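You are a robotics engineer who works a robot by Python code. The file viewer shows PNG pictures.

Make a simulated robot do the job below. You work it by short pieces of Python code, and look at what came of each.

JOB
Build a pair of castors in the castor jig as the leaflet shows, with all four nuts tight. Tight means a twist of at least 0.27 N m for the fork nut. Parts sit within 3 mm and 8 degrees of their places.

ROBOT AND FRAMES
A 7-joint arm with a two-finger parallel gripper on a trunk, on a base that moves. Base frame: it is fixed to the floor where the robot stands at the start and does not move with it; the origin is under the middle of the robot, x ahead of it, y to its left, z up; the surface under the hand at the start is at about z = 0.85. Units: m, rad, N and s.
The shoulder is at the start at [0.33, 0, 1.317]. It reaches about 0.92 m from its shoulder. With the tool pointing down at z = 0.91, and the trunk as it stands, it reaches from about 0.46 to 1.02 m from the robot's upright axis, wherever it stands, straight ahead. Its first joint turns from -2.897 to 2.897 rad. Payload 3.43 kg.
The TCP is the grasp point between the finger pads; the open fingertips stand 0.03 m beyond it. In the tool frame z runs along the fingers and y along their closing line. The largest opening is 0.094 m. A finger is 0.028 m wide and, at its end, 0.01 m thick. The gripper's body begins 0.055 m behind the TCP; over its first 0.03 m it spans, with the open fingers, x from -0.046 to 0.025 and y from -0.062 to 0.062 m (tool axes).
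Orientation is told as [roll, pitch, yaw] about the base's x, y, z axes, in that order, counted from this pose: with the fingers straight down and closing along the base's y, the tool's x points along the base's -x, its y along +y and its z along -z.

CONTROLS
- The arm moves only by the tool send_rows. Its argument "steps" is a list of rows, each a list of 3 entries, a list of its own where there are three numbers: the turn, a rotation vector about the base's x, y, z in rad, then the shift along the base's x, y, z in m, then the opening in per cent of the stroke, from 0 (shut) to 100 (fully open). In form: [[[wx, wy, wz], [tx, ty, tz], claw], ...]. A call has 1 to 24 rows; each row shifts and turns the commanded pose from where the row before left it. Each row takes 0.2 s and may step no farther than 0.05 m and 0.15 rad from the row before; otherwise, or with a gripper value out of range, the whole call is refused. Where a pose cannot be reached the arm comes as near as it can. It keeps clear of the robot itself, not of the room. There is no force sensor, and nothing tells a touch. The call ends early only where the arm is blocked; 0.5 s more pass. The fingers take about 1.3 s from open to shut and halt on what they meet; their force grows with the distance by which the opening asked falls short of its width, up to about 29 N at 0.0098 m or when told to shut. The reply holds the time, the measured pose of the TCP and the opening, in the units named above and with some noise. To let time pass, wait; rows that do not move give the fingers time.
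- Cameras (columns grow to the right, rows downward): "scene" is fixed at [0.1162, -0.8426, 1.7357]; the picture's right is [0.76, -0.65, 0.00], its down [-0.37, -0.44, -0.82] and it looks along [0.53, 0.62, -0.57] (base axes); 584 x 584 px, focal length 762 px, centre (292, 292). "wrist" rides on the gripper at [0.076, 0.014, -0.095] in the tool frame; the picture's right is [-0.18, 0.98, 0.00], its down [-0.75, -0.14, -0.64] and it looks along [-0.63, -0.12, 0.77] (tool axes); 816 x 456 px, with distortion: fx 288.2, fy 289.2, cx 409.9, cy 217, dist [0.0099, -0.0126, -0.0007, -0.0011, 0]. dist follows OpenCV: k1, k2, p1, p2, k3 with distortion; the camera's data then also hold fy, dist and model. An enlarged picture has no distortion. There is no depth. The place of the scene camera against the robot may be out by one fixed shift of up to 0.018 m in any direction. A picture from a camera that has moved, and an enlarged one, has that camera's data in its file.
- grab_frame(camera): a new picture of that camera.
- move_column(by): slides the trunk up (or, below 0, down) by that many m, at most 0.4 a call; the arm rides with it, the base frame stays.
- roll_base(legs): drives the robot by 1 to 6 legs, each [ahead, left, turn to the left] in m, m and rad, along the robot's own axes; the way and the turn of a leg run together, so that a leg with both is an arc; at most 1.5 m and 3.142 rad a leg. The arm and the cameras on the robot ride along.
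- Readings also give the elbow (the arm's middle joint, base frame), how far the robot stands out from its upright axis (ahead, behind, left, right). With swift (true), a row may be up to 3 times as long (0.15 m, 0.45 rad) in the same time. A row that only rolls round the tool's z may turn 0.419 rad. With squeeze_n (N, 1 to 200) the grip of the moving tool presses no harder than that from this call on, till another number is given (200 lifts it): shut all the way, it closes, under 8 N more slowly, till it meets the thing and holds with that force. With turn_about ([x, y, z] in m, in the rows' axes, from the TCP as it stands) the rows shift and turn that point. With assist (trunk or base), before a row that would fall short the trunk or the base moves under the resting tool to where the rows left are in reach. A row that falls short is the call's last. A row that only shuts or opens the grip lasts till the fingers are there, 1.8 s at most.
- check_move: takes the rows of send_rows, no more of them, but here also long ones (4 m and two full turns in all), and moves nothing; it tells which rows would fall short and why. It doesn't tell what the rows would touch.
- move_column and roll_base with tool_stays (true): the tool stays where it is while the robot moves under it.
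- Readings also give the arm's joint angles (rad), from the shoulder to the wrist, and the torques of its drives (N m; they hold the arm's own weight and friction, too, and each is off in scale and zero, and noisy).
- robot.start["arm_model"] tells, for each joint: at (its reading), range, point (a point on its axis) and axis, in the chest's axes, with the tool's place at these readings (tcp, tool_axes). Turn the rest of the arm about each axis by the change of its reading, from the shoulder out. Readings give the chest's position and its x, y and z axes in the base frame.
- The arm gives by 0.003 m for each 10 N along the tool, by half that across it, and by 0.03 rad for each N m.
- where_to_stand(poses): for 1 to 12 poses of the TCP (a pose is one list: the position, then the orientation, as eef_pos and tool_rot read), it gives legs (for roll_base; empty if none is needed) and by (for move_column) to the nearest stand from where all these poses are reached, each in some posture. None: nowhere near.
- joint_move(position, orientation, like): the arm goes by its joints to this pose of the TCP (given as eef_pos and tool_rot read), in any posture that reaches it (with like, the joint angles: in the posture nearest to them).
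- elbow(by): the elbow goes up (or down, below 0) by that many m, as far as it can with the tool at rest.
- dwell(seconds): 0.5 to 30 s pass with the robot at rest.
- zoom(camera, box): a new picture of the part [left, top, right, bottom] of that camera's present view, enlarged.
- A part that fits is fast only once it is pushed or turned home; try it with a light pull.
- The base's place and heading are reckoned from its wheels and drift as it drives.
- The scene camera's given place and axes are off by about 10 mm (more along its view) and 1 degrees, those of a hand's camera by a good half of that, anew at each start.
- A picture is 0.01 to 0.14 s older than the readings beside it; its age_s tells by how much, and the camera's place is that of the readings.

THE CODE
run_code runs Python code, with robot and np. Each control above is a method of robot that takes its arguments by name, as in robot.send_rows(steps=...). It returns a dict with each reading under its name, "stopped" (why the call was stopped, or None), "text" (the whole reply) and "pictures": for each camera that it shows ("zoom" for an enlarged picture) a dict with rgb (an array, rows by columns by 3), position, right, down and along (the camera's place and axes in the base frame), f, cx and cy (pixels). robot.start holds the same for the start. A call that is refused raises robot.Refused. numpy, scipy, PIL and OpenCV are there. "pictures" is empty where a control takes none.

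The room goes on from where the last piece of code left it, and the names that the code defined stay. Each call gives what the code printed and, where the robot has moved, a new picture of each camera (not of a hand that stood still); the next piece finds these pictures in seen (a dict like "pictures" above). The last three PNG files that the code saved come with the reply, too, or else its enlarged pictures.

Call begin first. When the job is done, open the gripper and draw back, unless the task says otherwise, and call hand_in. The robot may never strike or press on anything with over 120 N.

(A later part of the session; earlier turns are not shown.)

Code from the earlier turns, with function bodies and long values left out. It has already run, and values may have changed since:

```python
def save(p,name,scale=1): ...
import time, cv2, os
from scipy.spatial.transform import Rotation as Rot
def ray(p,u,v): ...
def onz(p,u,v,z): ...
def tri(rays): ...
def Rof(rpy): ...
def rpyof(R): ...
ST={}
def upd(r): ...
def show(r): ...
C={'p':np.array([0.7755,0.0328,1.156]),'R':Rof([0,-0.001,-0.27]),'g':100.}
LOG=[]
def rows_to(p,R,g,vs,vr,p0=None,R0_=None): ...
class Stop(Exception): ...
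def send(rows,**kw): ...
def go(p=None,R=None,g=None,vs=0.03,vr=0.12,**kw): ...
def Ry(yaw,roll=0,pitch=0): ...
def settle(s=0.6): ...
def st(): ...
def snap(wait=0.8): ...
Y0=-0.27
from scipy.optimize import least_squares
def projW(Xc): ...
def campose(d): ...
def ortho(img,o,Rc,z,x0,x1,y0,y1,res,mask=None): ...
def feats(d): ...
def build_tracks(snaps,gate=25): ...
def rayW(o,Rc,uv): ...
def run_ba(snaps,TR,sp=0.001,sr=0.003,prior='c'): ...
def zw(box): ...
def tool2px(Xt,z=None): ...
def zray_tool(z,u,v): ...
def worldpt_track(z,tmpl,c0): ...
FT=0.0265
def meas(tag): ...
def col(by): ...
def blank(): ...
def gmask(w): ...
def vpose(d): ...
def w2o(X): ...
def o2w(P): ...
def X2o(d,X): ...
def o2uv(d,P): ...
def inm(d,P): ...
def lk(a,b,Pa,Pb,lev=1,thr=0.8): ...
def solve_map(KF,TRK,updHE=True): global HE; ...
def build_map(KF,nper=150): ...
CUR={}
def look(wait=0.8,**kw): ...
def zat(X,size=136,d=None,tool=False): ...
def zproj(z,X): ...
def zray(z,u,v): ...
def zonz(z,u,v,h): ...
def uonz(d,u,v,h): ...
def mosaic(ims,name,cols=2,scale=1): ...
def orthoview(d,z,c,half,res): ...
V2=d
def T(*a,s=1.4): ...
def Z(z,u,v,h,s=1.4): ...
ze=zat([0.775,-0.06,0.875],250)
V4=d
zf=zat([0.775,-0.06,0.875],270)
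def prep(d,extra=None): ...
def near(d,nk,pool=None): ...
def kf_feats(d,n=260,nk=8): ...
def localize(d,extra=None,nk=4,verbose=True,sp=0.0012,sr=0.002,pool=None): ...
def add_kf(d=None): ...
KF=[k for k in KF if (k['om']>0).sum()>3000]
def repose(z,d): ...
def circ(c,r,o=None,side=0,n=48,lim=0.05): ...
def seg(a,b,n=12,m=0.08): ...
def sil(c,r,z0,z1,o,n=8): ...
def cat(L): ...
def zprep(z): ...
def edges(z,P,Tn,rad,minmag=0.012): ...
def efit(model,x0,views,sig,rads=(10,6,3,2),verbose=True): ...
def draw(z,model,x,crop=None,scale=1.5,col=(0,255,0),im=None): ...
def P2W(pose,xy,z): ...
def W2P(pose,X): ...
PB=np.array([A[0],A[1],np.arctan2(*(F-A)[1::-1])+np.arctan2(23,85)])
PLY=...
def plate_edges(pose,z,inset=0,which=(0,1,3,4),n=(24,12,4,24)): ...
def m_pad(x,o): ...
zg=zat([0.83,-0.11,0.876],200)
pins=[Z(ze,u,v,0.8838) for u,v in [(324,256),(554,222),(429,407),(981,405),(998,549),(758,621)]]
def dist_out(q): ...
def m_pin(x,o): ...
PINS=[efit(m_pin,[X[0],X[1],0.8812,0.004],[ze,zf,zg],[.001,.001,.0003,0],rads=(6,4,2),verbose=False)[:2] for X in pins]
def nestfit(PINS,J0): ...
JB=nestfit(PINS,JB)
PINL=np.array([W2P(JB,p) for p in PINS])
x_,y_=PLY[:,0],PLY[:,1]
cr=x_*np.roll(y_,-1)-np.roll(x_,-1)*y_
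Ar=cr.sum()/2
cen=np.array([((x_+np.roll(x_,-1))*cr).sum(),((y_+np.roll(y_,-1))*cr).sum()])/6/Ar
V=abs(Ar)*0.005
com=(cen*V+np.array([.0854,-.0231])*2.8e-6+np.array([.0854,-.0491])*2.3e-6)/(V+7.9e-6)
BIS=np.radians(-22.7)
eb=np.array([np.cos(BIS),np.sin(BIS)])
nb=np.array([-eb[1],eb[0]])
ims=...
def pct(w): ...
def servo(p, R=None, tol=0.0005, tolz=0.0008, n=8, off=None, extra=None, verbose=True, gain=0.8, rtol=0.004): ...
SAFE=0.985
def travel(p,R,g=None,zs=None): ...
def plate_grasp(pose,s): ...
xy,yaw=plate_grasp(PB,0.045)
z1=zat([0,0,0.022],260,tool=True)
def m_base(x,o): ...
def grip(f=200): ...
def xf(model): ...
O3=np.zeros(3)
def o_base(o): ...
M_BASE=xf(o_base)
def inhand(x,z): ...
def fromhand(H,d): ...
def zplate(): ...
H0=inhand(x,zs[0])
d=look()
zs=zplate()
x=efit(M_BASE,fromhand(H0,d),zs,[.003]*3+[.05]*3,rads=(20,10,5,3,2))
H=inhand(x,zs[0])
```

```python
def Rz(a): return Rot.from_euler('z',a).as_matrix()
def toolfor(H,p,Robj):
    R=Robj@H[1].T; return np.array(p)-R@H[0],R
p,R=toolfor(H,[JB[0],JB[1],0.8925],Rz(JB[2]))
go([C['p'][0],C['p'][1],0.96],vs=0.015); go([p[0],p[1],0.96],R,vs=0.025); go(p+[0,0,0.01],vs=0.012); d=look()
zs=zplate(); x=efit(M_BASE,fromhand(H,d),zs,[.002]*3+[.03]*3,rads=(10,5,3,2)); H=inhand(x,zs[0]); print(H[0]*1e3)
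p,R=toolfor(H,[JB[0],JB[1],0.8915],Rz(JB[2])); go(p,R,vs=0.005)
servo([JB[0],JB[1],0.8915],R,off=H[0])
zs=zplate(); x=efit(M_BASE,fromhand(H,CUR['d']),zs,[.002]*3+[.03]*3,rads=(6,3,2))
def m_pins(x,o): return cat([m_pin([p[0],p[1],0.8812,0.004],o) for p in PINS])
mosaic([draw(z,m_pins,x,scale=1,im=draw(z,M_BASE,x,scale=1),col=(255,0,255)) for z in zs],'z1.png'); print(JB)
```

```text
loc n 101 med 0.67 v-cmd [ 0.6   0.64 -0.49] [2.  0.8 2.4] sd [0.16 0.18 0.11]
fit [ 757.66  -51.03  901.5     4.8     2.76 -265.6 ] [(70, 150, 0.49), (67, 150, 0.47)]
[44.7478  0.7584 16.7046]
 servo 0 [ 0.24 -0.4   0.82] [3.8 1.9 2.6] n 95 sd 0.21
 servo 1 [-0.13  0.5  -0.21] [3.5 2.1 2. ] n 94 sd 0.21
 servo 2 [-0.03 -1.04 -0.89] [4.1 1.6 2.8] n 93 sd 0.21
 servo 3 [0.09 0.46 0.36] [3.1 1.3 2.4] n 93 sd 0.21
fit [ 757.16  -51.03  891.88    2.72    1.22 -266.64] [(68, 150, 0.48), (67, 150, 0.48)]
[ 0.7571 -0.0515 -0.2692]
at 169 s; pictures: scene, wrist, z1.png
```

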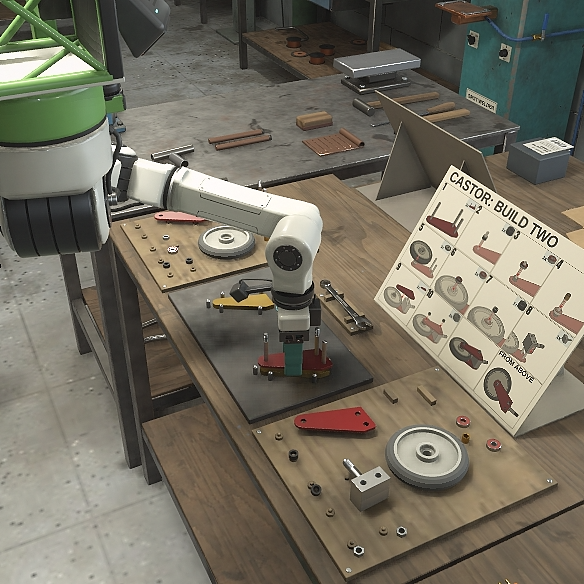

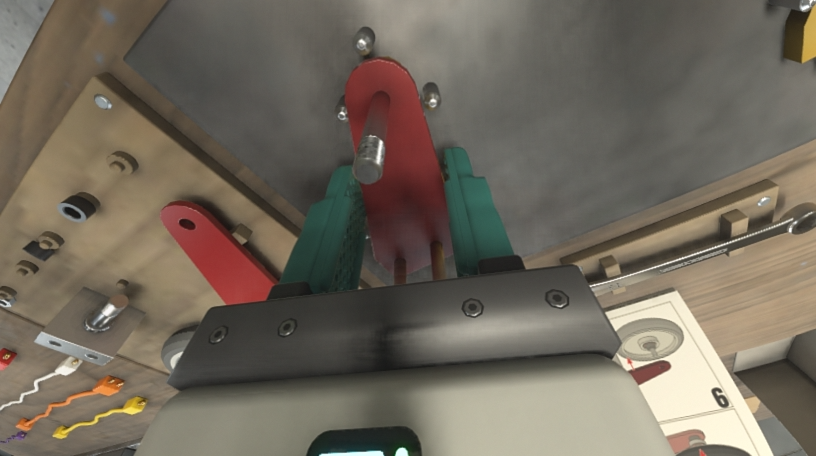

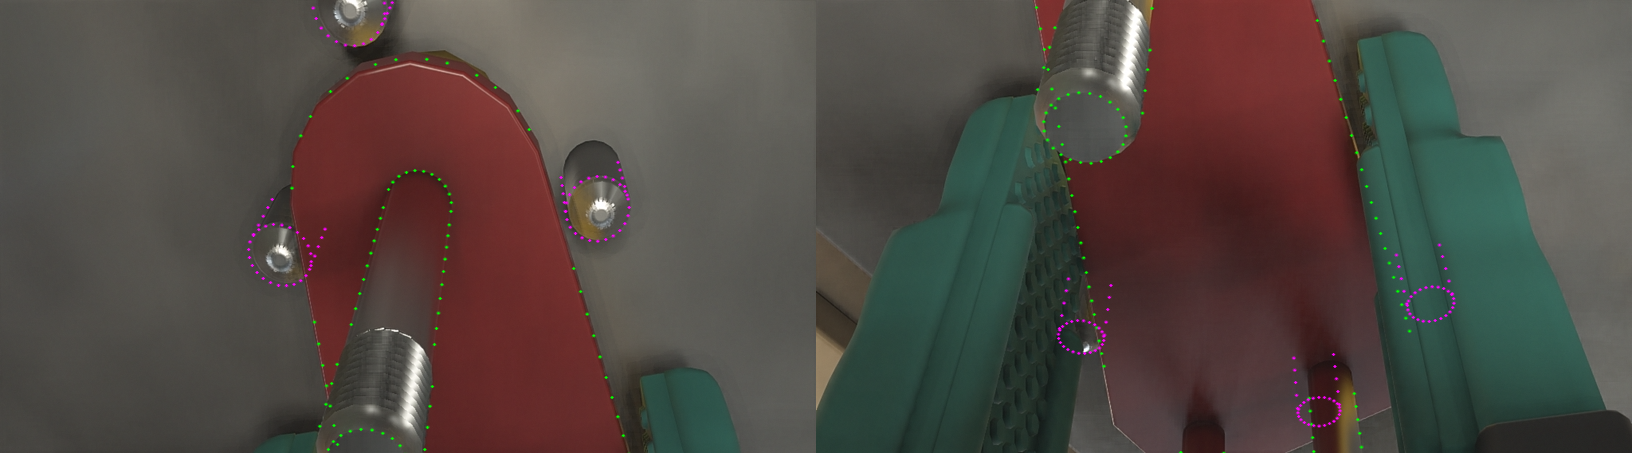

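```python
AM=robot.start['arm_model']
def fk(q,r=None):
    r=r or ST['r']; Rc=np.eye(3); tc=np.zeros(3); ax=[];pt=[]
    for i in range(7):
        a=np.array(AM['axis'][i]);p=np.array(AM['point'][i]); ax.append(Rc@a); pt.append(Rc@p+tc)
        Ri=Rot.from_rotvec(a*(q[i]-AM['at'][i])).as_matrix(); tc=Rc@(p-Ri@p)+tc; Rc=Rc@Ri
    tcp=Rc@np.array(AM['tcp'])+tc; CA=np.array(r['chest axes']); 
    J=np.array([np.concatenate([CA@np.cross(a,tcp-p),CA@a]) for a,p in zip(ax,pt)]).T
    return CA@tcp+r['chest position'],J
print(fk(ST['q'])[0],ST['p'])
def torq(n=5):
    L=[]
    for i in range(n): L.append(settle(0.5)['joint torques'])
    return np.mean(L,0)
TS=np.array([.3,.35,.35,.3,.06,.05,.05])
def wrench(dt):
    J=fk(ST['q'])[1]; J=J.copy(); J[3:]+=0
    pr=np.diag([1/30]*3+[1/0.5]*3)
    return -np.linalg.lstsq(np.vstack([J.T/TS[:,None],pr]),np.concatenate([dt/TS,np.zeros(6)]),rcond=None)[0]
go(C['p']+[0,-0.0003,-0.002],vs=0.002); T0=torq()
for dz in (0.004,0.003,0.002,0.0015):
    go(C['p']-[0,0,dz],vs=0.002); t=torq(); d=look(0,verbose=False)
    print('plate',((d['vp']+d['vR']@H[0])*1e3).round(2),'v-cmd',((d['vp']-d['cp'])*1e3).round(2),'dT',(t-T0).round(2),'F',wrench(t-T0).round(2))
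zs=zplate(); x=efit(M_BASE,fromhand(H,CUR['d']),zs,[.002]*3+[.03]*3,rads=(10,6,3,2))
mosaic([draw(z,m_pins,x,scale=1,im=draw(z,M_BASE,x,scale=1),col=(255,0,255)) for z in zs],'z1.png')
```

```text
[0.7345 0.1067 0.9103] [ 0.7908 -0.0798  0.9096]
plate [757.36 -52.17 886.35] v-cmd [ 0.45 -1.14  0.59] dT [ 0.56 -0.04 -0.3  -0.47  0.27  0.36 -0.03] F [-2.75 -0.09  1.34 -0.05 -0.14 -0.03]
plate [757.62 -51.73 884.25] v-cmd [ 0.62 -0.79  1.51] dT [ 0.96 -0.86  0.59 -0.63  0.18  0.28 -0.05] F [-3.11  0.87  3.72 -0.07 -0.38 -0.05]
plate [757.25 -51.65 883.86] v-cmd [ 0.22 -0.74  3.16] dT [ 0.59 -1.76  2.44 -1.68  0.75  0.48 -0.08] F [-2.83  0.01 10.47  0.04 -0.08 -0.08]
plate [757.32 -51.59 880.38] v-cmd [ 0.27 -0.65  1.27] dT [ 0.25 -0.1   0.2  -0.3   0.3   0.02 -0.04] F [-0.93  0.18  1.45 -0.24 -0.08 -0.04]
fit [ 757.47  -51.6   880.82    2.13    3.47 -271.69] [(65, 149, 0.54), (67, 149, 0.56)]
at 185 s; pictures: scene, wrist, z1.png
```

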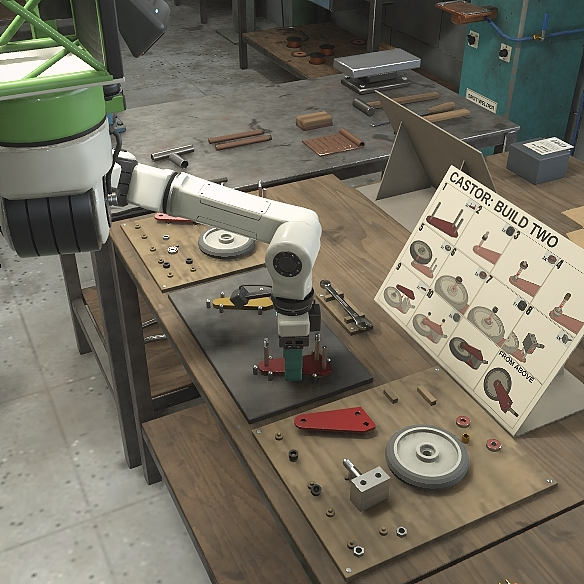

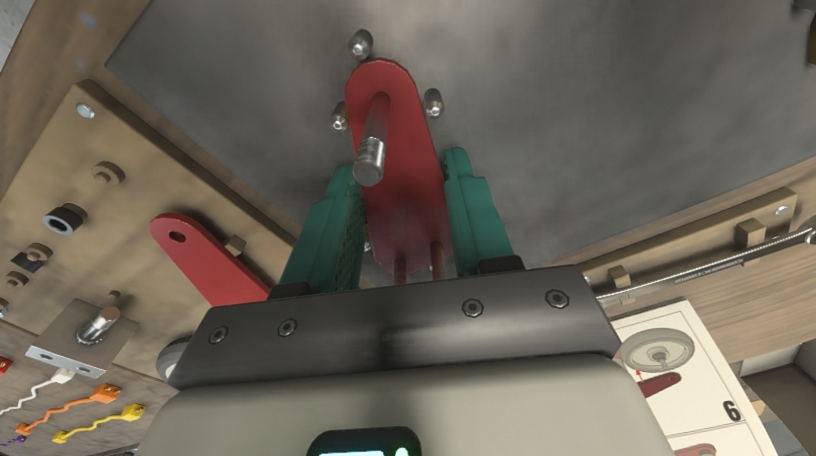

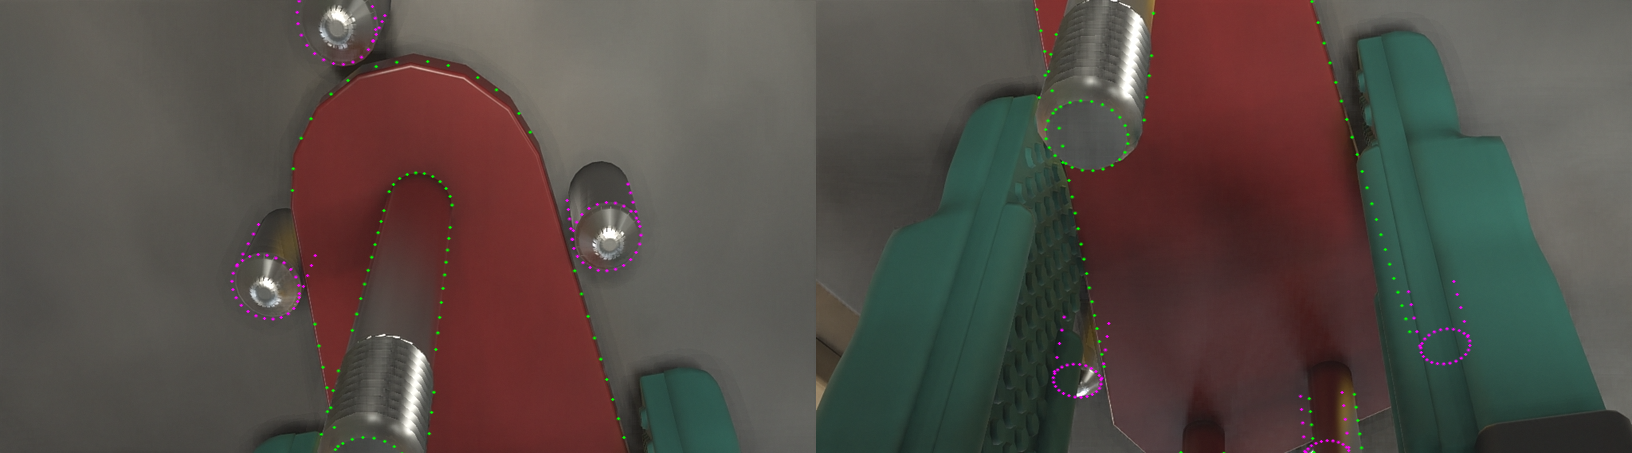

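```python
def fk(q,r=None):
    r=r or ST['r']; Rc=np.eye(3); tc=np.zeros(3); ax=[];pt=[]
    for i in range(7):
        a=np.array(AM['axis'][i]);p=np.array(AM['point'][i]); ax.append(Rc@a); pt.append(Rc@p+tc)
        Ri=Rot.from_rotvec(a*(q[i]-AM['at'][i])).as_matrix(); tc=Rc@(p-Ri@p)+tc; Rc=Rc@Ri
    tcp=Rc@np.array(AM['tcp'])+tc; CA=np.array(r['chest axes']).T
    J=np.array([np.concatenate([CA@np.cross(a,tcp-p),CA@a]) for a,p in zip(ax,pt)]).T
    return CA@tcp+r['chest position'],J
print(fk(ST['q'])[0],ST['p'])
go(C['p']-[0,0,0.0012],vs=0.002); t=torq(); d=look(0,verbose=False)
print('plate',((d['vp']+d['vR']@H[0])*1e3).round(2),'v-cmd',((d['vp']-d['cp'])*1e3).round(2),'F',wrench(t-T0).round(2))
go(C['p']+[0,0,0.0008]); go(g=pct(0.060)); settle(0.6)
go([C['p'][0],C['p'][1],0.975],vs=0.01)
AX=np.array([JB[0],JB[1]])
views=[]
for yaw,xy in ((Y0,AX+[0.02,-0.01]),(Y0-1.1,AX+[0.03,0.01]),(Y0+1.0,AX+[0.03,-0.02])):
    go([*xy,0.975],Ry(yaw),100); d=look(); add_kf(); 
    views+=[zat([*AX,0.915],170),zat(P2W(JB,(0.085,-0.03),0.915),170)]
def o_base2(o):
    L=[plate_edges(O3,0,0.0001,(0,4),(24,24))]
    for q,h in (((0,0),0.0563),((.0854,-.0231),0.0563),((.0854,-.0491),0.046)):
        L+=[sil(q,0.00375,0.002,0.038,o,10),circ([*q,0],0.00375,o,1,n=24)]
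        if h>0.05: L+=[circ([*q,h],0.003,n=24),sil(q,0.004,0.042,0.054,o,4)]
    return cat(L)
M_BASE2=xf(o_base2)
xb=efit(M_BASE2,[JB[0],JB[1],0.8806,0,0,JB[2]],views,[.002]*3+[.01]*3,rads=(10,6,3,2))
mosaic([draw(z,M_BASE2,xb,scale=1) for z in views],'z1.png')
```

```text
[ 0.7898 -0.0816  0.899 ] [ 0.7912 -0.0814  0.897 ]
plate [757.23 -51.53 880.25] v-cmd [ 0.15 -0.58  2.41] F [-2.71  1.51  4.79 -0.33 -0.4  -0.07]
loc n 257 med 0.35 v-cmd [ 0.11 -0.93 -0.08] [ 2.1 -1.2  0.3] sd [0.09 0.09 0.04]
loc n 105 med 1.02 v-cmd [-0.28 -0.52  0.58] [ 2.  -0.3  1.2] sd [0.33 0.33 0.33]
loc n 121 med 1.53 v-cmd [ 0.44 -0.83  0.54] [-2.   2.  -2.5] sd [0.23 0.24 0.3 ]
fit [ 757.09  -51.92  880.86   -6.37    6.72 -270.42] [(73, 207, 0.53), (81, 207, 1.28), (82, 206, 0.51), (93, 206, 0.46), (88, 208, 0.47), (102, 208, 0.62)]
at 201 s; pictures: scene, wrist, z1.png
```

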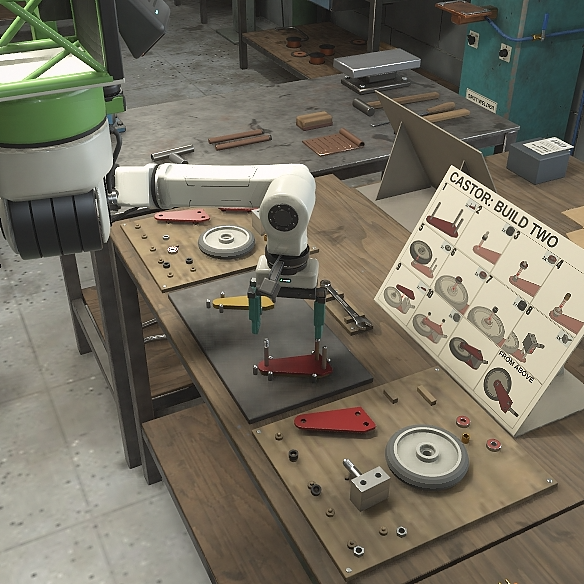

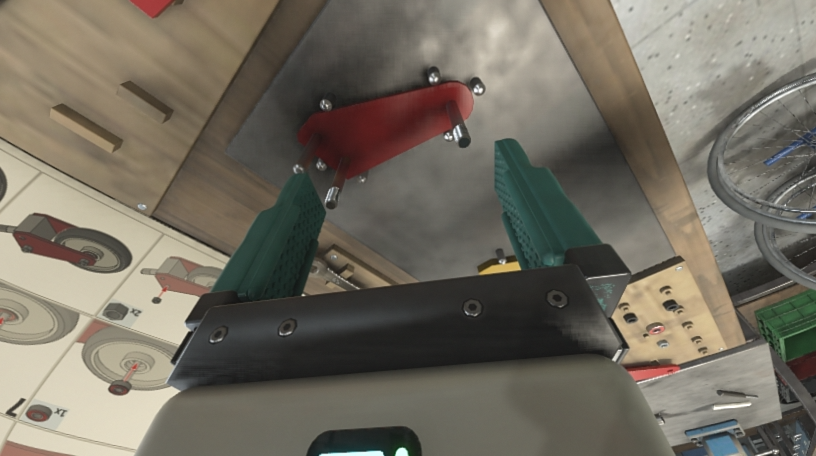

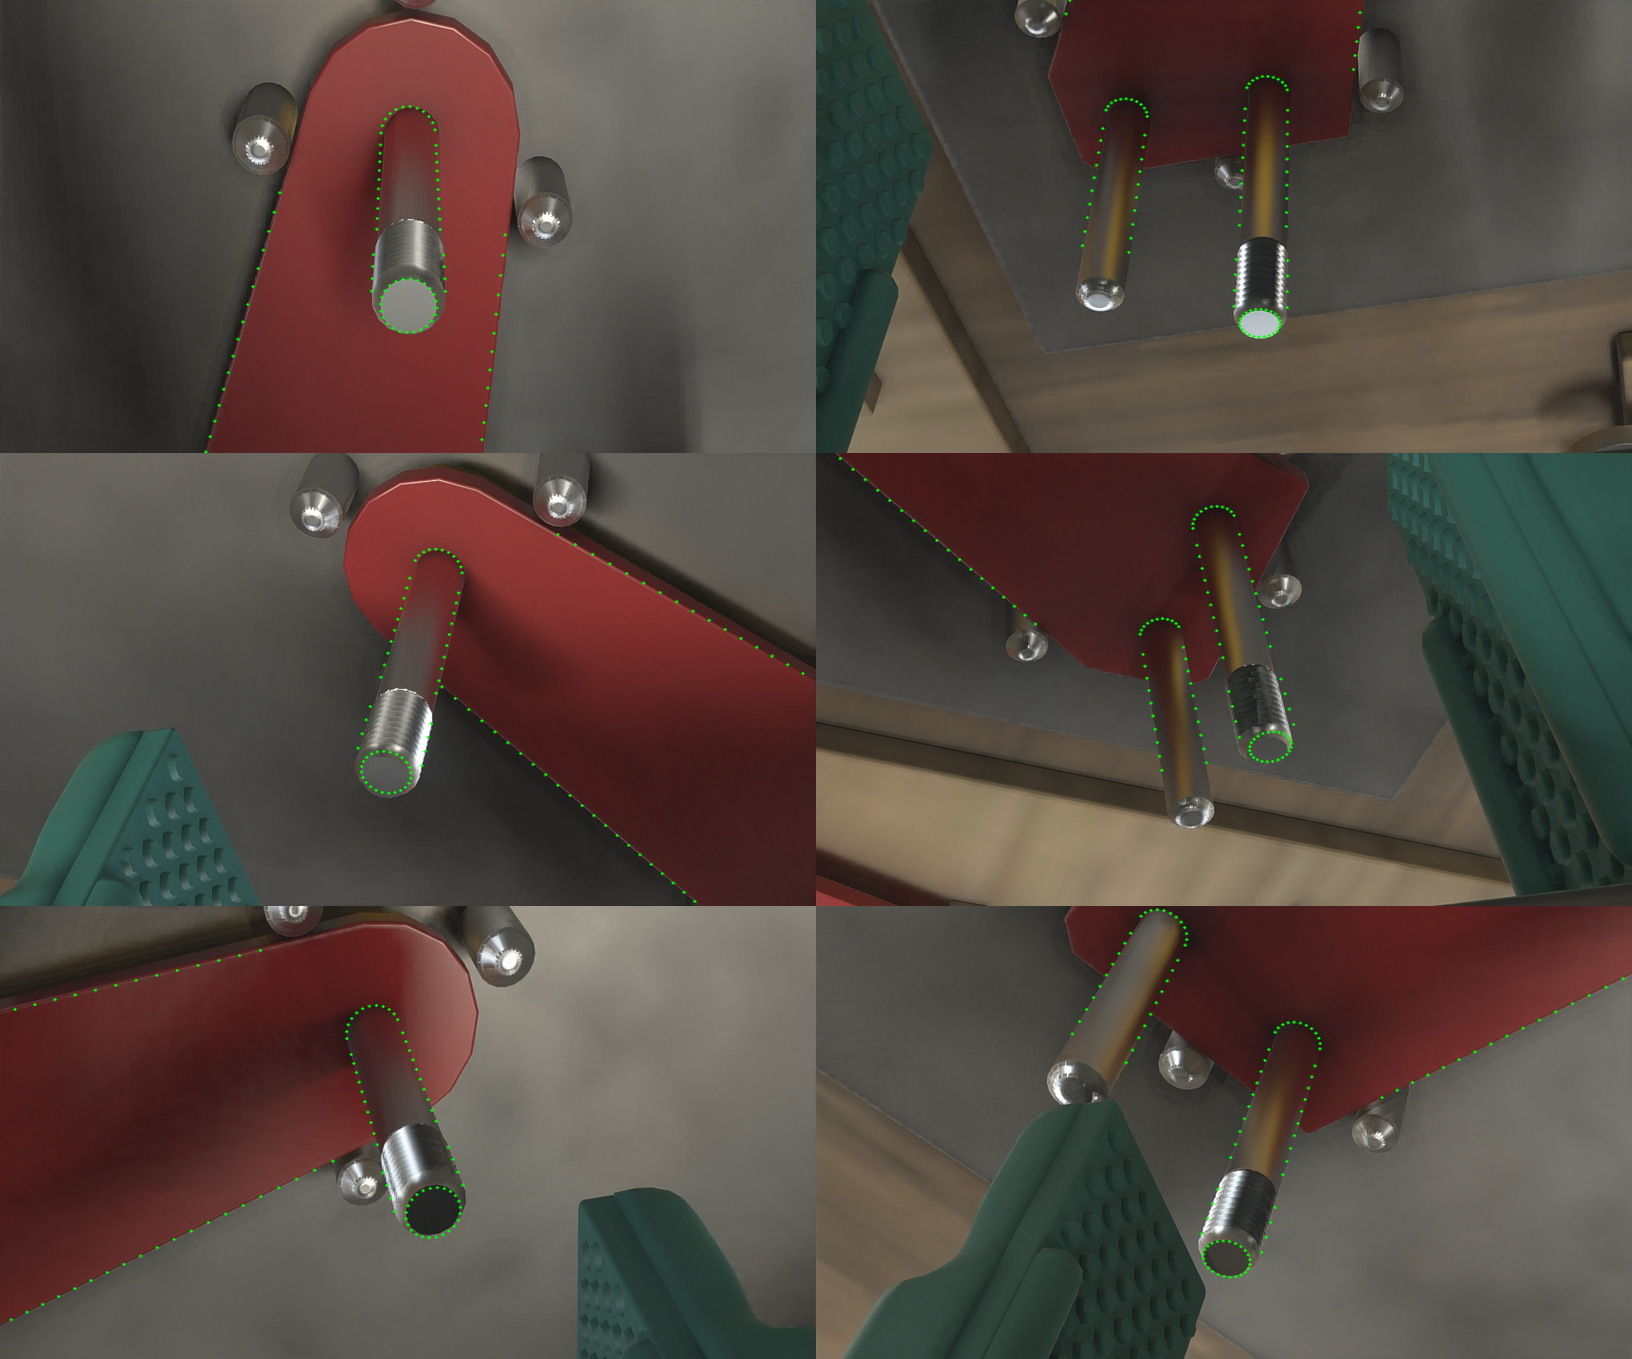

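```python
go([*AX,0.972],Ry(Y0),100); d=look(); add_kf(); KA=d
vs_=[zat([*AX,0.915],170),zat(P2W(JB,(0.085,-0.03),0.905),170)]
xb=efit(M_BASE2,[JB[0],JB[1],0.8806,0,0,JB[2]],vs_,[.002]*3+[.002,.002,.01],rads=(10,6,3,2))
TIP=xb[:3]+Rot.from_rotvec(xb[3:]).apply([0,0,0.0563]); print('tip',TIP*1e3)
def topmap(ds,z,x0,x1,y0,y1,res=0.0004):
    best=None
    for d in ds:
        o,Rc=vpose(d); im,m,uv,X=ortho(d['pic']['rgb'],o,Rc,z,x0,x1,y0,y1,res,gmask(d['w']))
        sc=np.where(m>0,np.linalg.norm((X-o)[...,:2],axis=-1)/(o[2]-z),1e9)
        if best is None: best=sc; out=im
        else: k=sc<best; out[k]=im[k]; best=np.minimum(best,sc)
    for x in np.arange(np.ceil(x0/.05)*.05,x1,.05):
        v=int(round((x1-x)/res)); cv2.line(out,(0,v),(out.shape[1],v),(0,255,255),1); cv2.putText(out,'%.2f'%x,(2,v-3),0,0.5,(0,255,255),1)
    for y in np.arange(np.ceil(y0/.05)*.05,y1,.05):
        u=int(round((y1-y)/res)); cv2.line(out,(u,0),(u,out.shape[0]),(0,255,255),1); cv2.putText(out,'%.2f'%y,(u+2,14),0,0.5,(0,255,255),1)
    return out
save(topmap(KF[:32],0.868,0.56,1.0,-0.5,-0.12),'z1.png')
```

```text
loc n 293 med 0.35 v-cmd [ 0.68 -1.21  1.11] [-0.2  1.7 -2.2] sd [0.09 0.08 0.04]
fit [ 757.17  -51.45  881.22    2.13    3.36 -269.58] [(91, 206, 0.31), (101, 206, 0.48)]
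tip [757.3453 -51.5917 937.5191]
at 205 s; pictures: scene, wrist, z1.png
```

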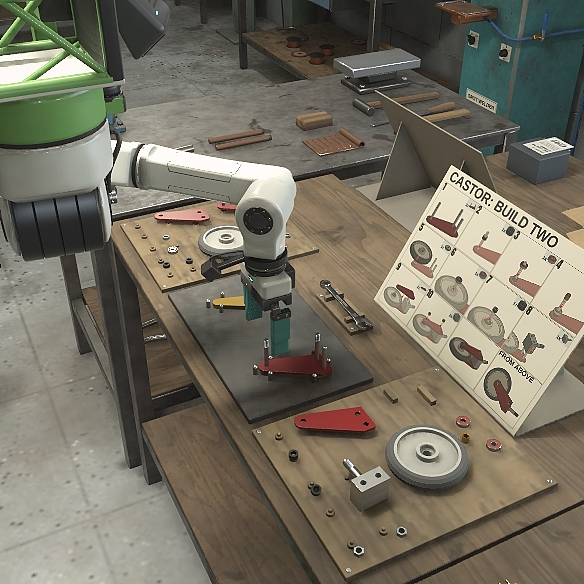

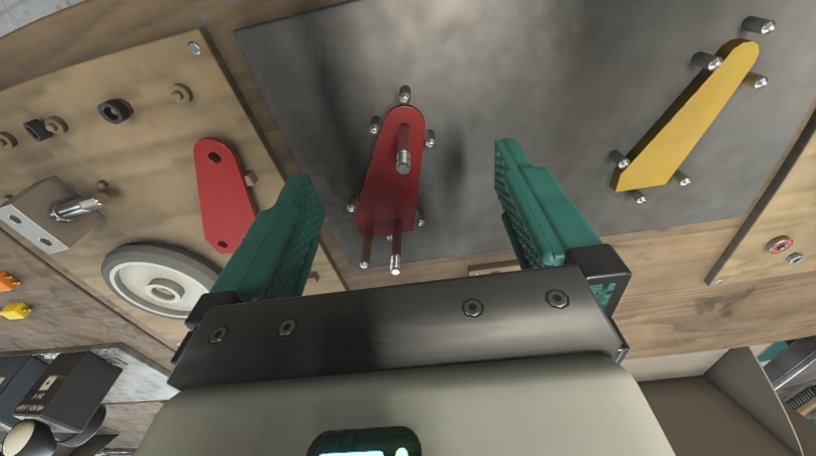

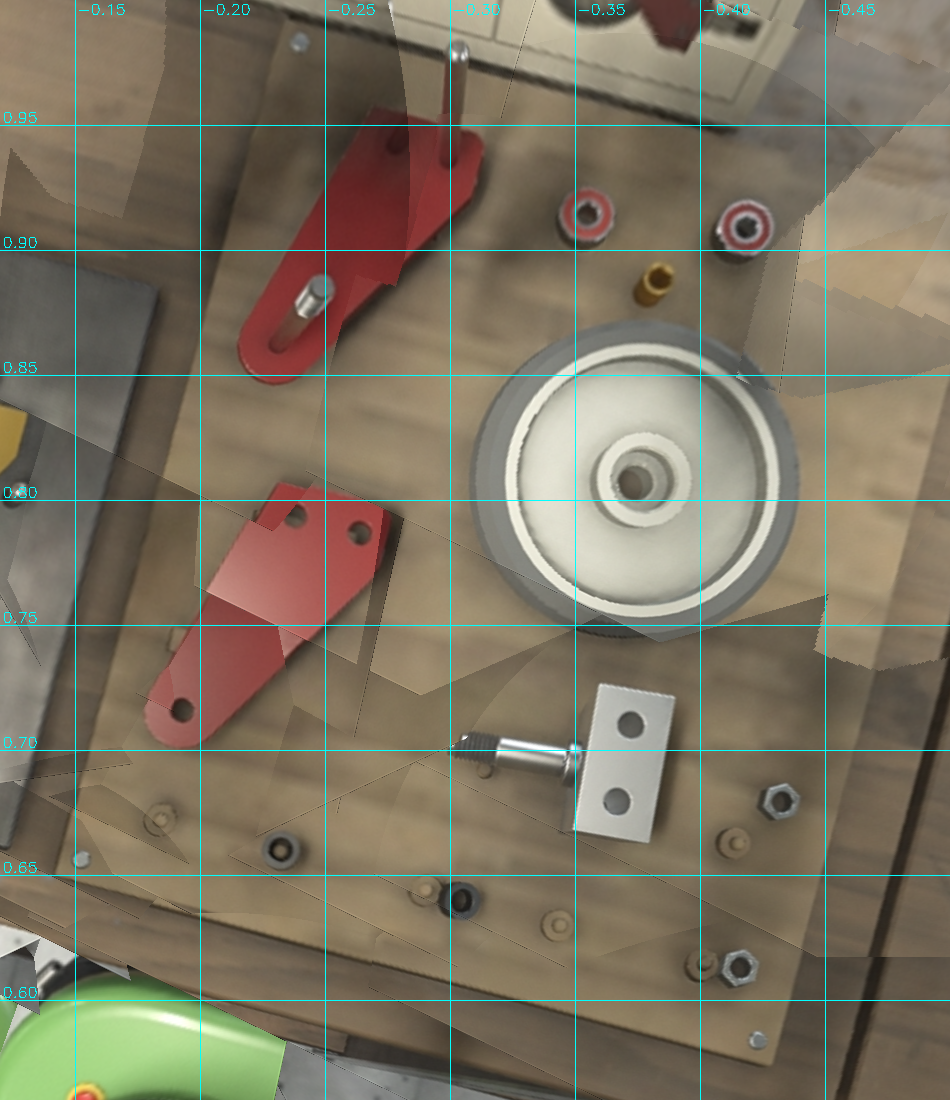

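```python
travel([0.67,-0.26,0.985],Ry(Y0),pct(0.06)); go([0.67,-0.26,0.93]); d=look(); add_kf()
s1=[zat([0.660,-0.232,0.872])]; s2=[zat([0.640,-0.302,0.868])]
go([0.66,-0.27,0.94],Ry(Y0+1.2)); d=look(); add_kf()
s1.append(zat([0.660,-0.232,0.872])); s2.append(zat([0.640,-0.302,0.868]))
mosaic(s1+s2,'z1.png'); st()
```

```text
loc n 167 med 0.48 v-cmd [-1.65 -1.07 -0.15] [-1.1  2.5 -2.6] sd [0.11 0.09 0.1 ]
loc n 65 med 1.45 v-cmd [-0.84 -1.82  0.06] [-1.6  2.9 -4.7] sd [0.22 0.24 0.25]
t 212.4 cmd [ 0.66 -0.27  0.94] [-0.    0.    0.93] | read-cmd mm [-1.6 -2.9 -0. ] [-0.003  0.003 -0.005] w 0.0599 q [-0.871, 0.988, 1.768, 2.183, -0.988, -1.752, -2.513] lim None
at 212 s; pictures: scene, wrist, z1.png
```

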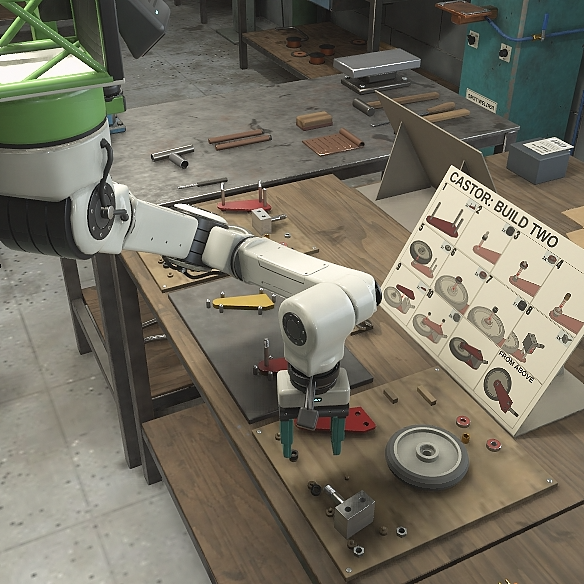

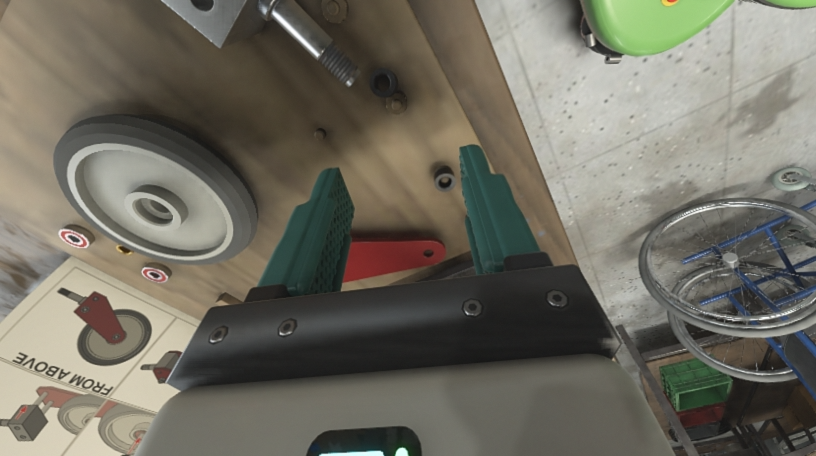

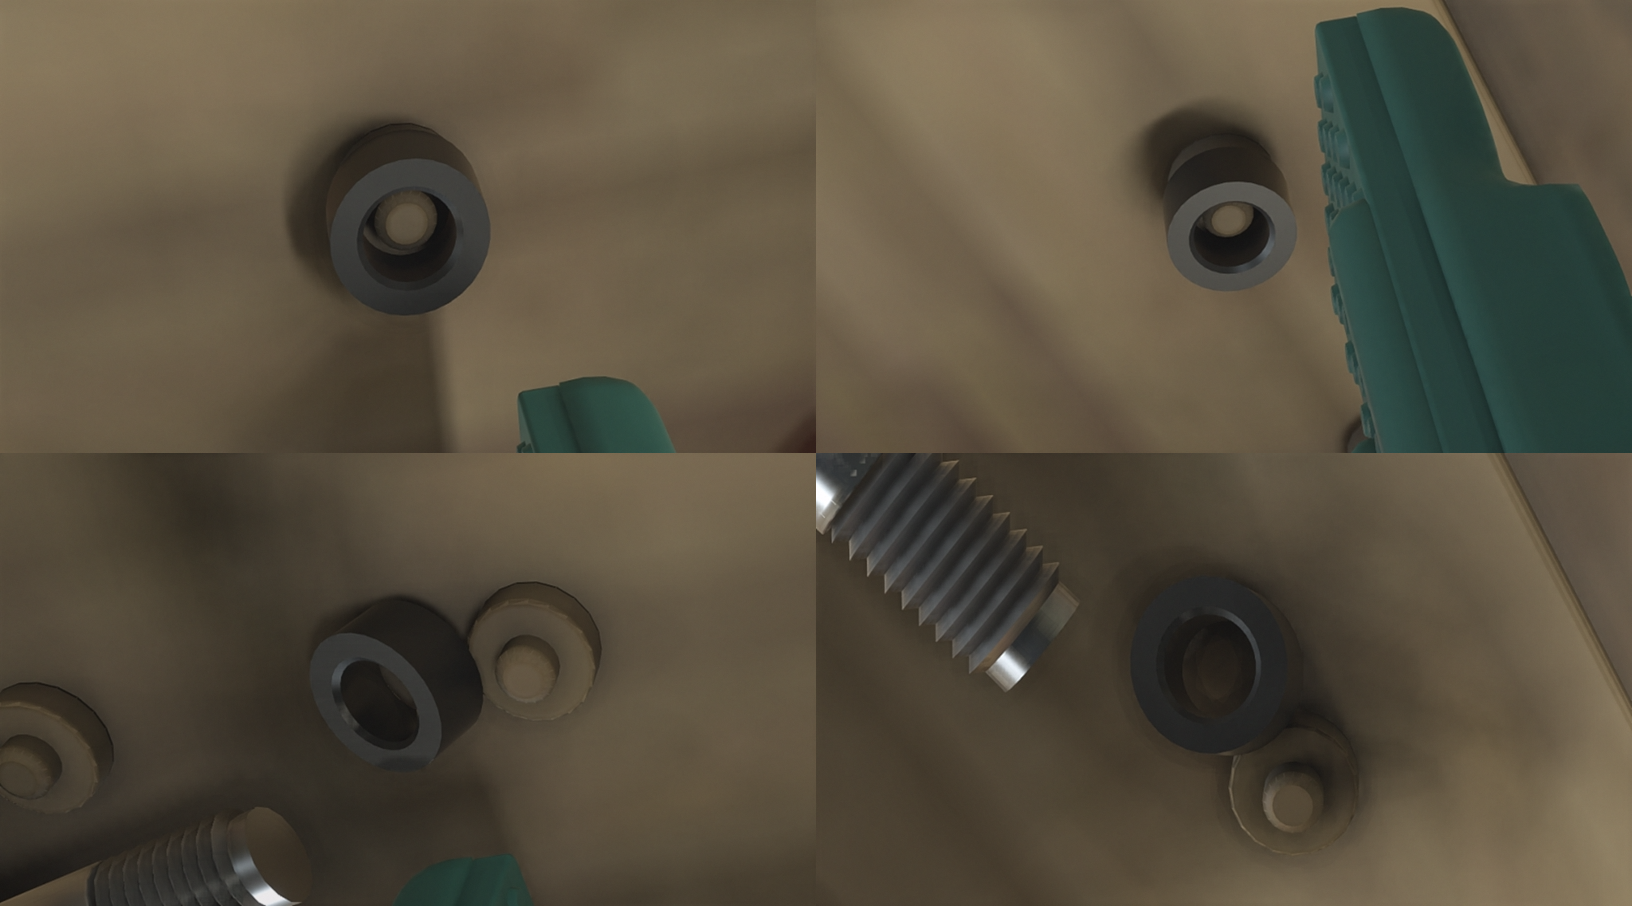

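```python
for l in LOG[-6:]: print(l[0],l[1],l[3],rpyof(l[2]))
mosaic([KA['pic'],KF[-2]['pic']],'z1.png')
r=robot.zoom(camera='scene',box=[280,440,424,584]); save(r['pictures']['zoom'],'z2.png',1.5)
print(ST['r']['text'])
```

```text
200.7 [ 0.7871 -0.0715  0.975 ] [ 0.7852 -0.0714  0.9744] [0.   0.   0.73]
203.8 [ 0.7571 -0.0515  0.972 ] [ 0.7553 -0.0542  0.9729] [ 0.    0.   -0.27]
205.3 [ 0.7571 -0.0515  0.985 ] [ 0.757  -0.0543  0.985 ] [ 0.    0.   -0.27]
207.4 [ 0.67  -0.26   0.985] [ 0.6679 -0.262   0.9854] [ 0.    0.   -0.27]
208.3 [ 0.67 -0.26  0.93] [ 0.6672 -0.2615  0.9301] [ 0.    0.   -0.27]
211.6 [ 0.66 -0.27  0.94] [ 0.6595 -0.273   0.9407] [-0.    0.    0.93]
t: 212.4
eef_pos: [0.6584, -0.2729, 0.94]
tool_rot: [0.001, 0.004, 0.925]
gripper_width: 0.0599
joint angles: [-0.871, 0.988, 1.768, 2.183, -0.988, -1.752, -2.513]
joint torques: [1.22, 12.41, -6.13, 4.12, -0.97, -0.09, 0.22]
elbow: [0.6945, 0.0528, 1.1049]
trunk travel left (down, up): [-0.512, 0.098]
robot x, y, heading: [0.1035, 0.0028, -0.267]
stands out: [0.713, 0.45, 0.328, 0.311]
chest position: [0.425, -0.0886, 1.3153]
chest axes: [[0.9636, -0.2674, -0.0002], [0.2674, 0.9636, -0.0001], [0.0002, 0.0, 1.0]]
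at 212 s; pictures: z1.png, z2.png
```

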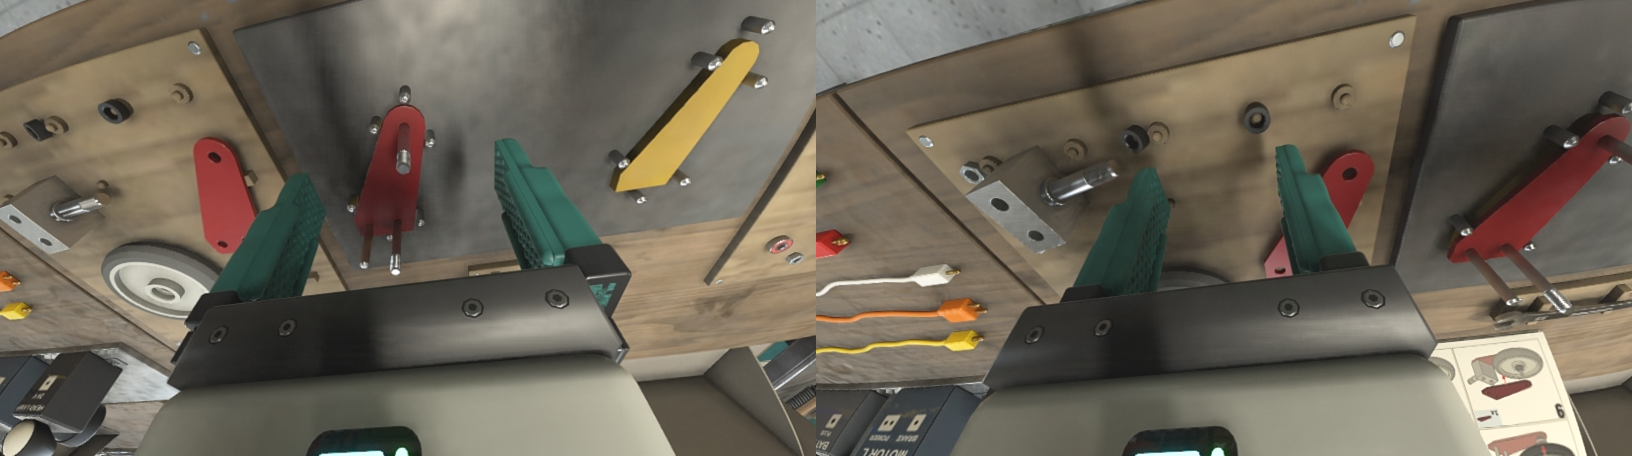

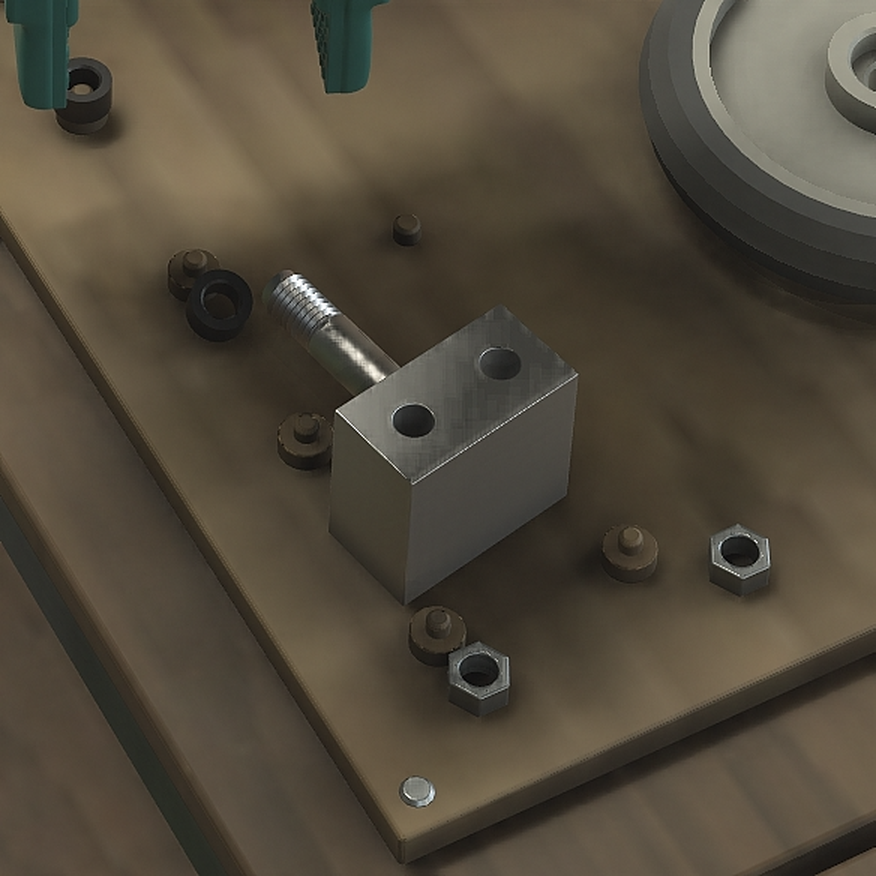

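```python
def m_ring(x,o):
    # x: cx,cy,ztop,Rout,Rin(top edge),height, tiltx, tilty
    R=Rot.from_rotvec([x[6],x[7],0]).as_matrix(); ol=(o-x[:3])@R
    P,Tn,w=cat([circ(O3,x[3],n=56),circ(O3,x[4],n=32),circ([0,0,-x[5]],x[3],ol,1,n=40,lim=0.25),sil((0,0),x[3],-x[5],0,ol,4)])
    return P@R.T+x[:3],Tn@R.T,w
def c2(z,u,v): return zray(z,u,v)
X,e=tri([zray(s1[0],410,237),zray(s1[1],416,236)]); print(X*1e3,e)
xs1=efit(m_ring,[*X,0.007,0.0047,0.009,0,0],s1,[.002]*3+[.001,.001,.003,.03,.03],rads=(10,6,3,2))
X,e=tri([zray(s2[0],375,242),zray(s2[1],393,211)]); print(X*1e3,e)
xs2=efit(m_ring,[*X,*xs1[3:6],0.4,0.05],s2,[.002]*3+[0,0,0,.3,.3],rads=(20,14,10,6,3,2))
mosaic([draw(z,m_ring,xs1,crop=450) for z in s1]+[draw(z,m_ring,xs2,crop=450) for z in s2],'z1.png',4)
r=upd(robot.elbow(by=0.12)); print(r['text'])
```

```text
[ 659.1391 -232.1006  875.6068] [0.00021472449242589733, 0.00021472449242591592]
fit [ 659.26 -232.15  875.88    7.43    4.88    8.09    7.2    43.81] [(80, 113, 0.4), (96, 113, 0.51)]
[ 639.1034 -304.5785  871.3458] [7.09830818438761e-05, 7.098308184369257e-05]
fit [ 639.56 -304.62  872.4     7.43    4.88    8.09  332.65 -104.37] [(92, 113, 0.37), (51, 113, 1.3)]
t: 213.7
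eef_pos: [0.6587, -0.2726, 0.9404]
tool_rot: [0.001, 0.002, 0.925]
gripper_width: 0.0599
joint angles: [-0.71, 1.347, 1.953, 2.168, -1.168, -1.391, -2.735]
joint torques: [0.62, 13.68, -7.72, 2.65, -0.97, -0.01, 0.23]
elbow: [0.7644, 0.0344, 1.2185]
trunk travel left (down, up): [-0.512, 0.098]
robot x, y, heading: [0.1034, 0.0028, -0.267]
stands out: [0.729, 0.45, 0.328, 0.311]
chest position: [0.4263, -0.0861, 1.3131]
chest axes: [[0.9636, -0.2674, -0.0002], [0.2674, 0.9636, -0.0001], [0.0002, 0.0, 1.0]]
at 214 s; pictures: scene, wrist, z1.png
```

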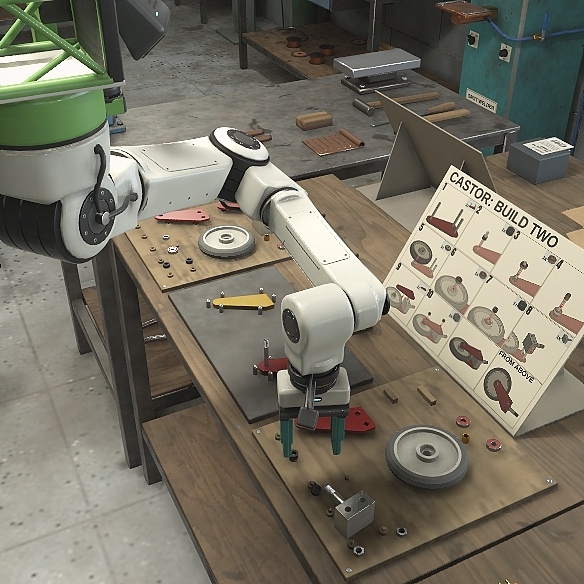

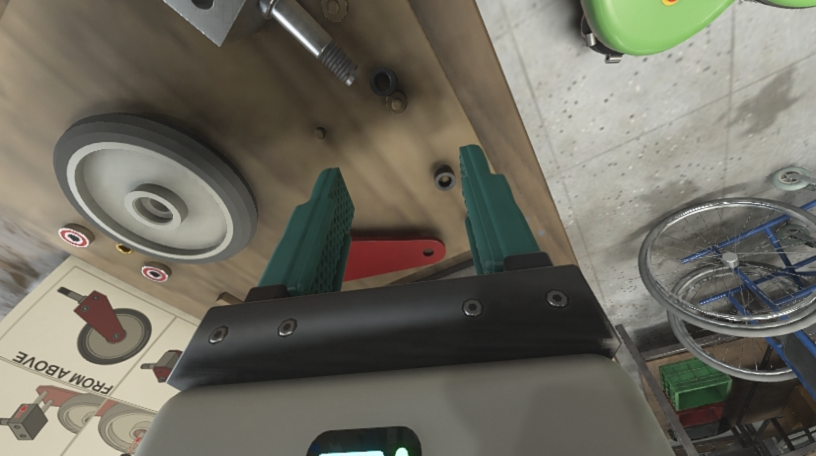

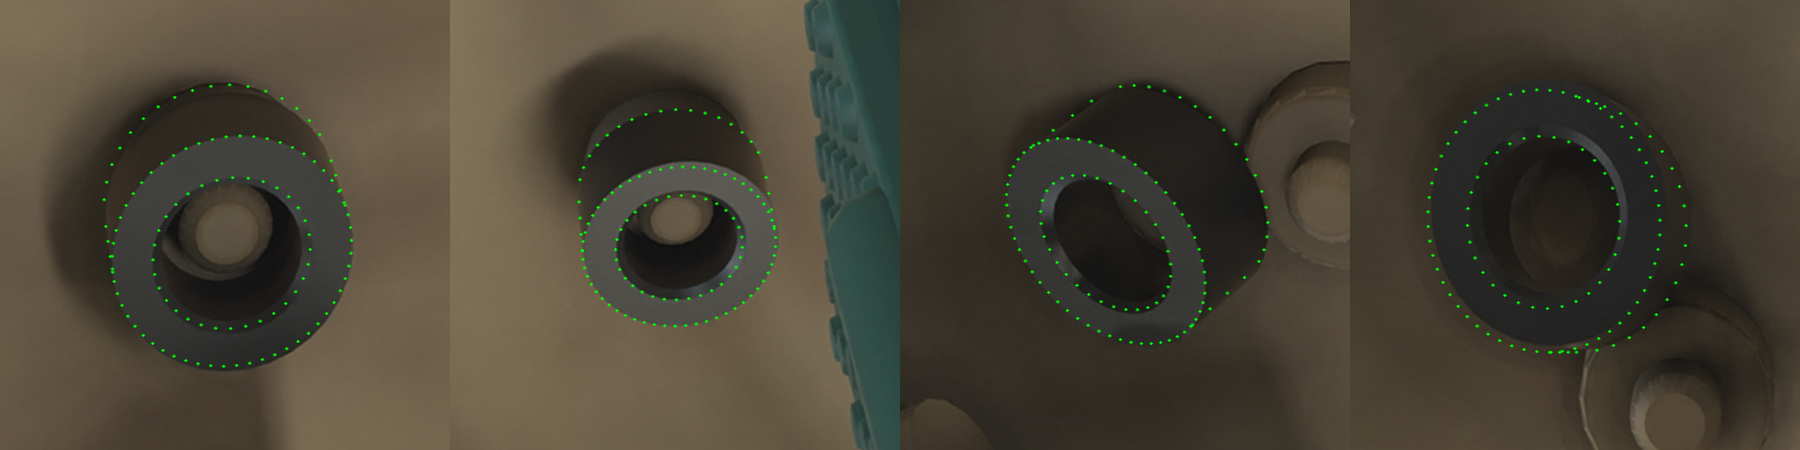

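```python
GC=np.array([0,0.0006,0])
def pick(xy,ztip,yaw,wopen,f,R=None,tol=0.0007,close=True,hov=0.02):
    R=Ry(yaw) if R is None else R; off=GC+[0,0,FT]; tgt=np.array([xy[0],xy[1],ztip]); p=tgt-R@off
    go(p-R[:,2]*hov,R,pct(wopen),vs=0.012); d=look(); add_kf()
    go(p-R[:,2]*0.0015-0.6*(d['vp']-d['cp']),vs=0.006)
    servo(tgt,R,off=off,tol=tol,tolz=0.0006,n=6)
    if close: grip(f)
def zhand(size=136): return zat([0,0,FT-0.004],size,tool=True)
go([0.659,-0.232,0.94],Ry(Y0),pct(0.03))
pick(xs1[:2],0.869,Y0,0.028,15,close=False)
SP=[0.0075,0.0049,0.009]
z=zhand(); x=efit(m_ring,[*xs1[:3],*SP,0,0],[z],[.002,.002,.001,0,0,.001,0,0],rads=(10,6,3,2)); print('tool',z['tR'].T@(x[:3]-z['tp'])*1e3)
im1=draw(z,m_ring,x,scale=1)
grip(15); go(C['p']+[0,0,0.015],vs=0.005); d=look()
h=z['tR'].T@(x[:3]-z['tp']); h[1]=GC[1]
z=zhand(); x=efit(m_ring,[*(d['vp']+d['vR']@h),*SP,0,0],[z],[.002,.002,.001,0,0,0,.05,.05],rads=(14,10,6,3,2)); print('tool',z['tR'].T@(x[:3]-z['tp'])*1e3)
mosaic([im1,draw(z,m_ring,x,scale=1)],'z1.png')
```

```text
loc n 160 med 0.75 v-cmd [ 0.99 -0.41 -0.39] [ 0.4  1.6 -5.7] sd [0.13 0.13 0.11]
 servo 0 [-0.52 -0.87  1.89] [ 0.3  1.4 -5.5] n 219 sd 0.09
 servo 1 [ 0.34 -0.04  0.59] [0.3 1.5 3.3] n 215 sd 0.09
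fit [ 659.71 -232.12  875.24    7.5     4.9     7.83    0.      0.  ] [(110, 113, 0.24)]
tool [-0.0915  0.7031 20.8508]
grip w 0.0135
loc n 297 med 0.60 v-cmd [-0.01 -0.81  0.31] [ 0.7  1.9 -0.1] sd [0.04 0.05 0.04]
fit [ 660.33 -232.52  889.36    7.5     4.9     9.     -3.48  -17.13] [(70, 113, 0.44)]
tool [-1.4008  0.4489 21.6655]
at 225 s; pictures: scene, wrist, z1.png
```

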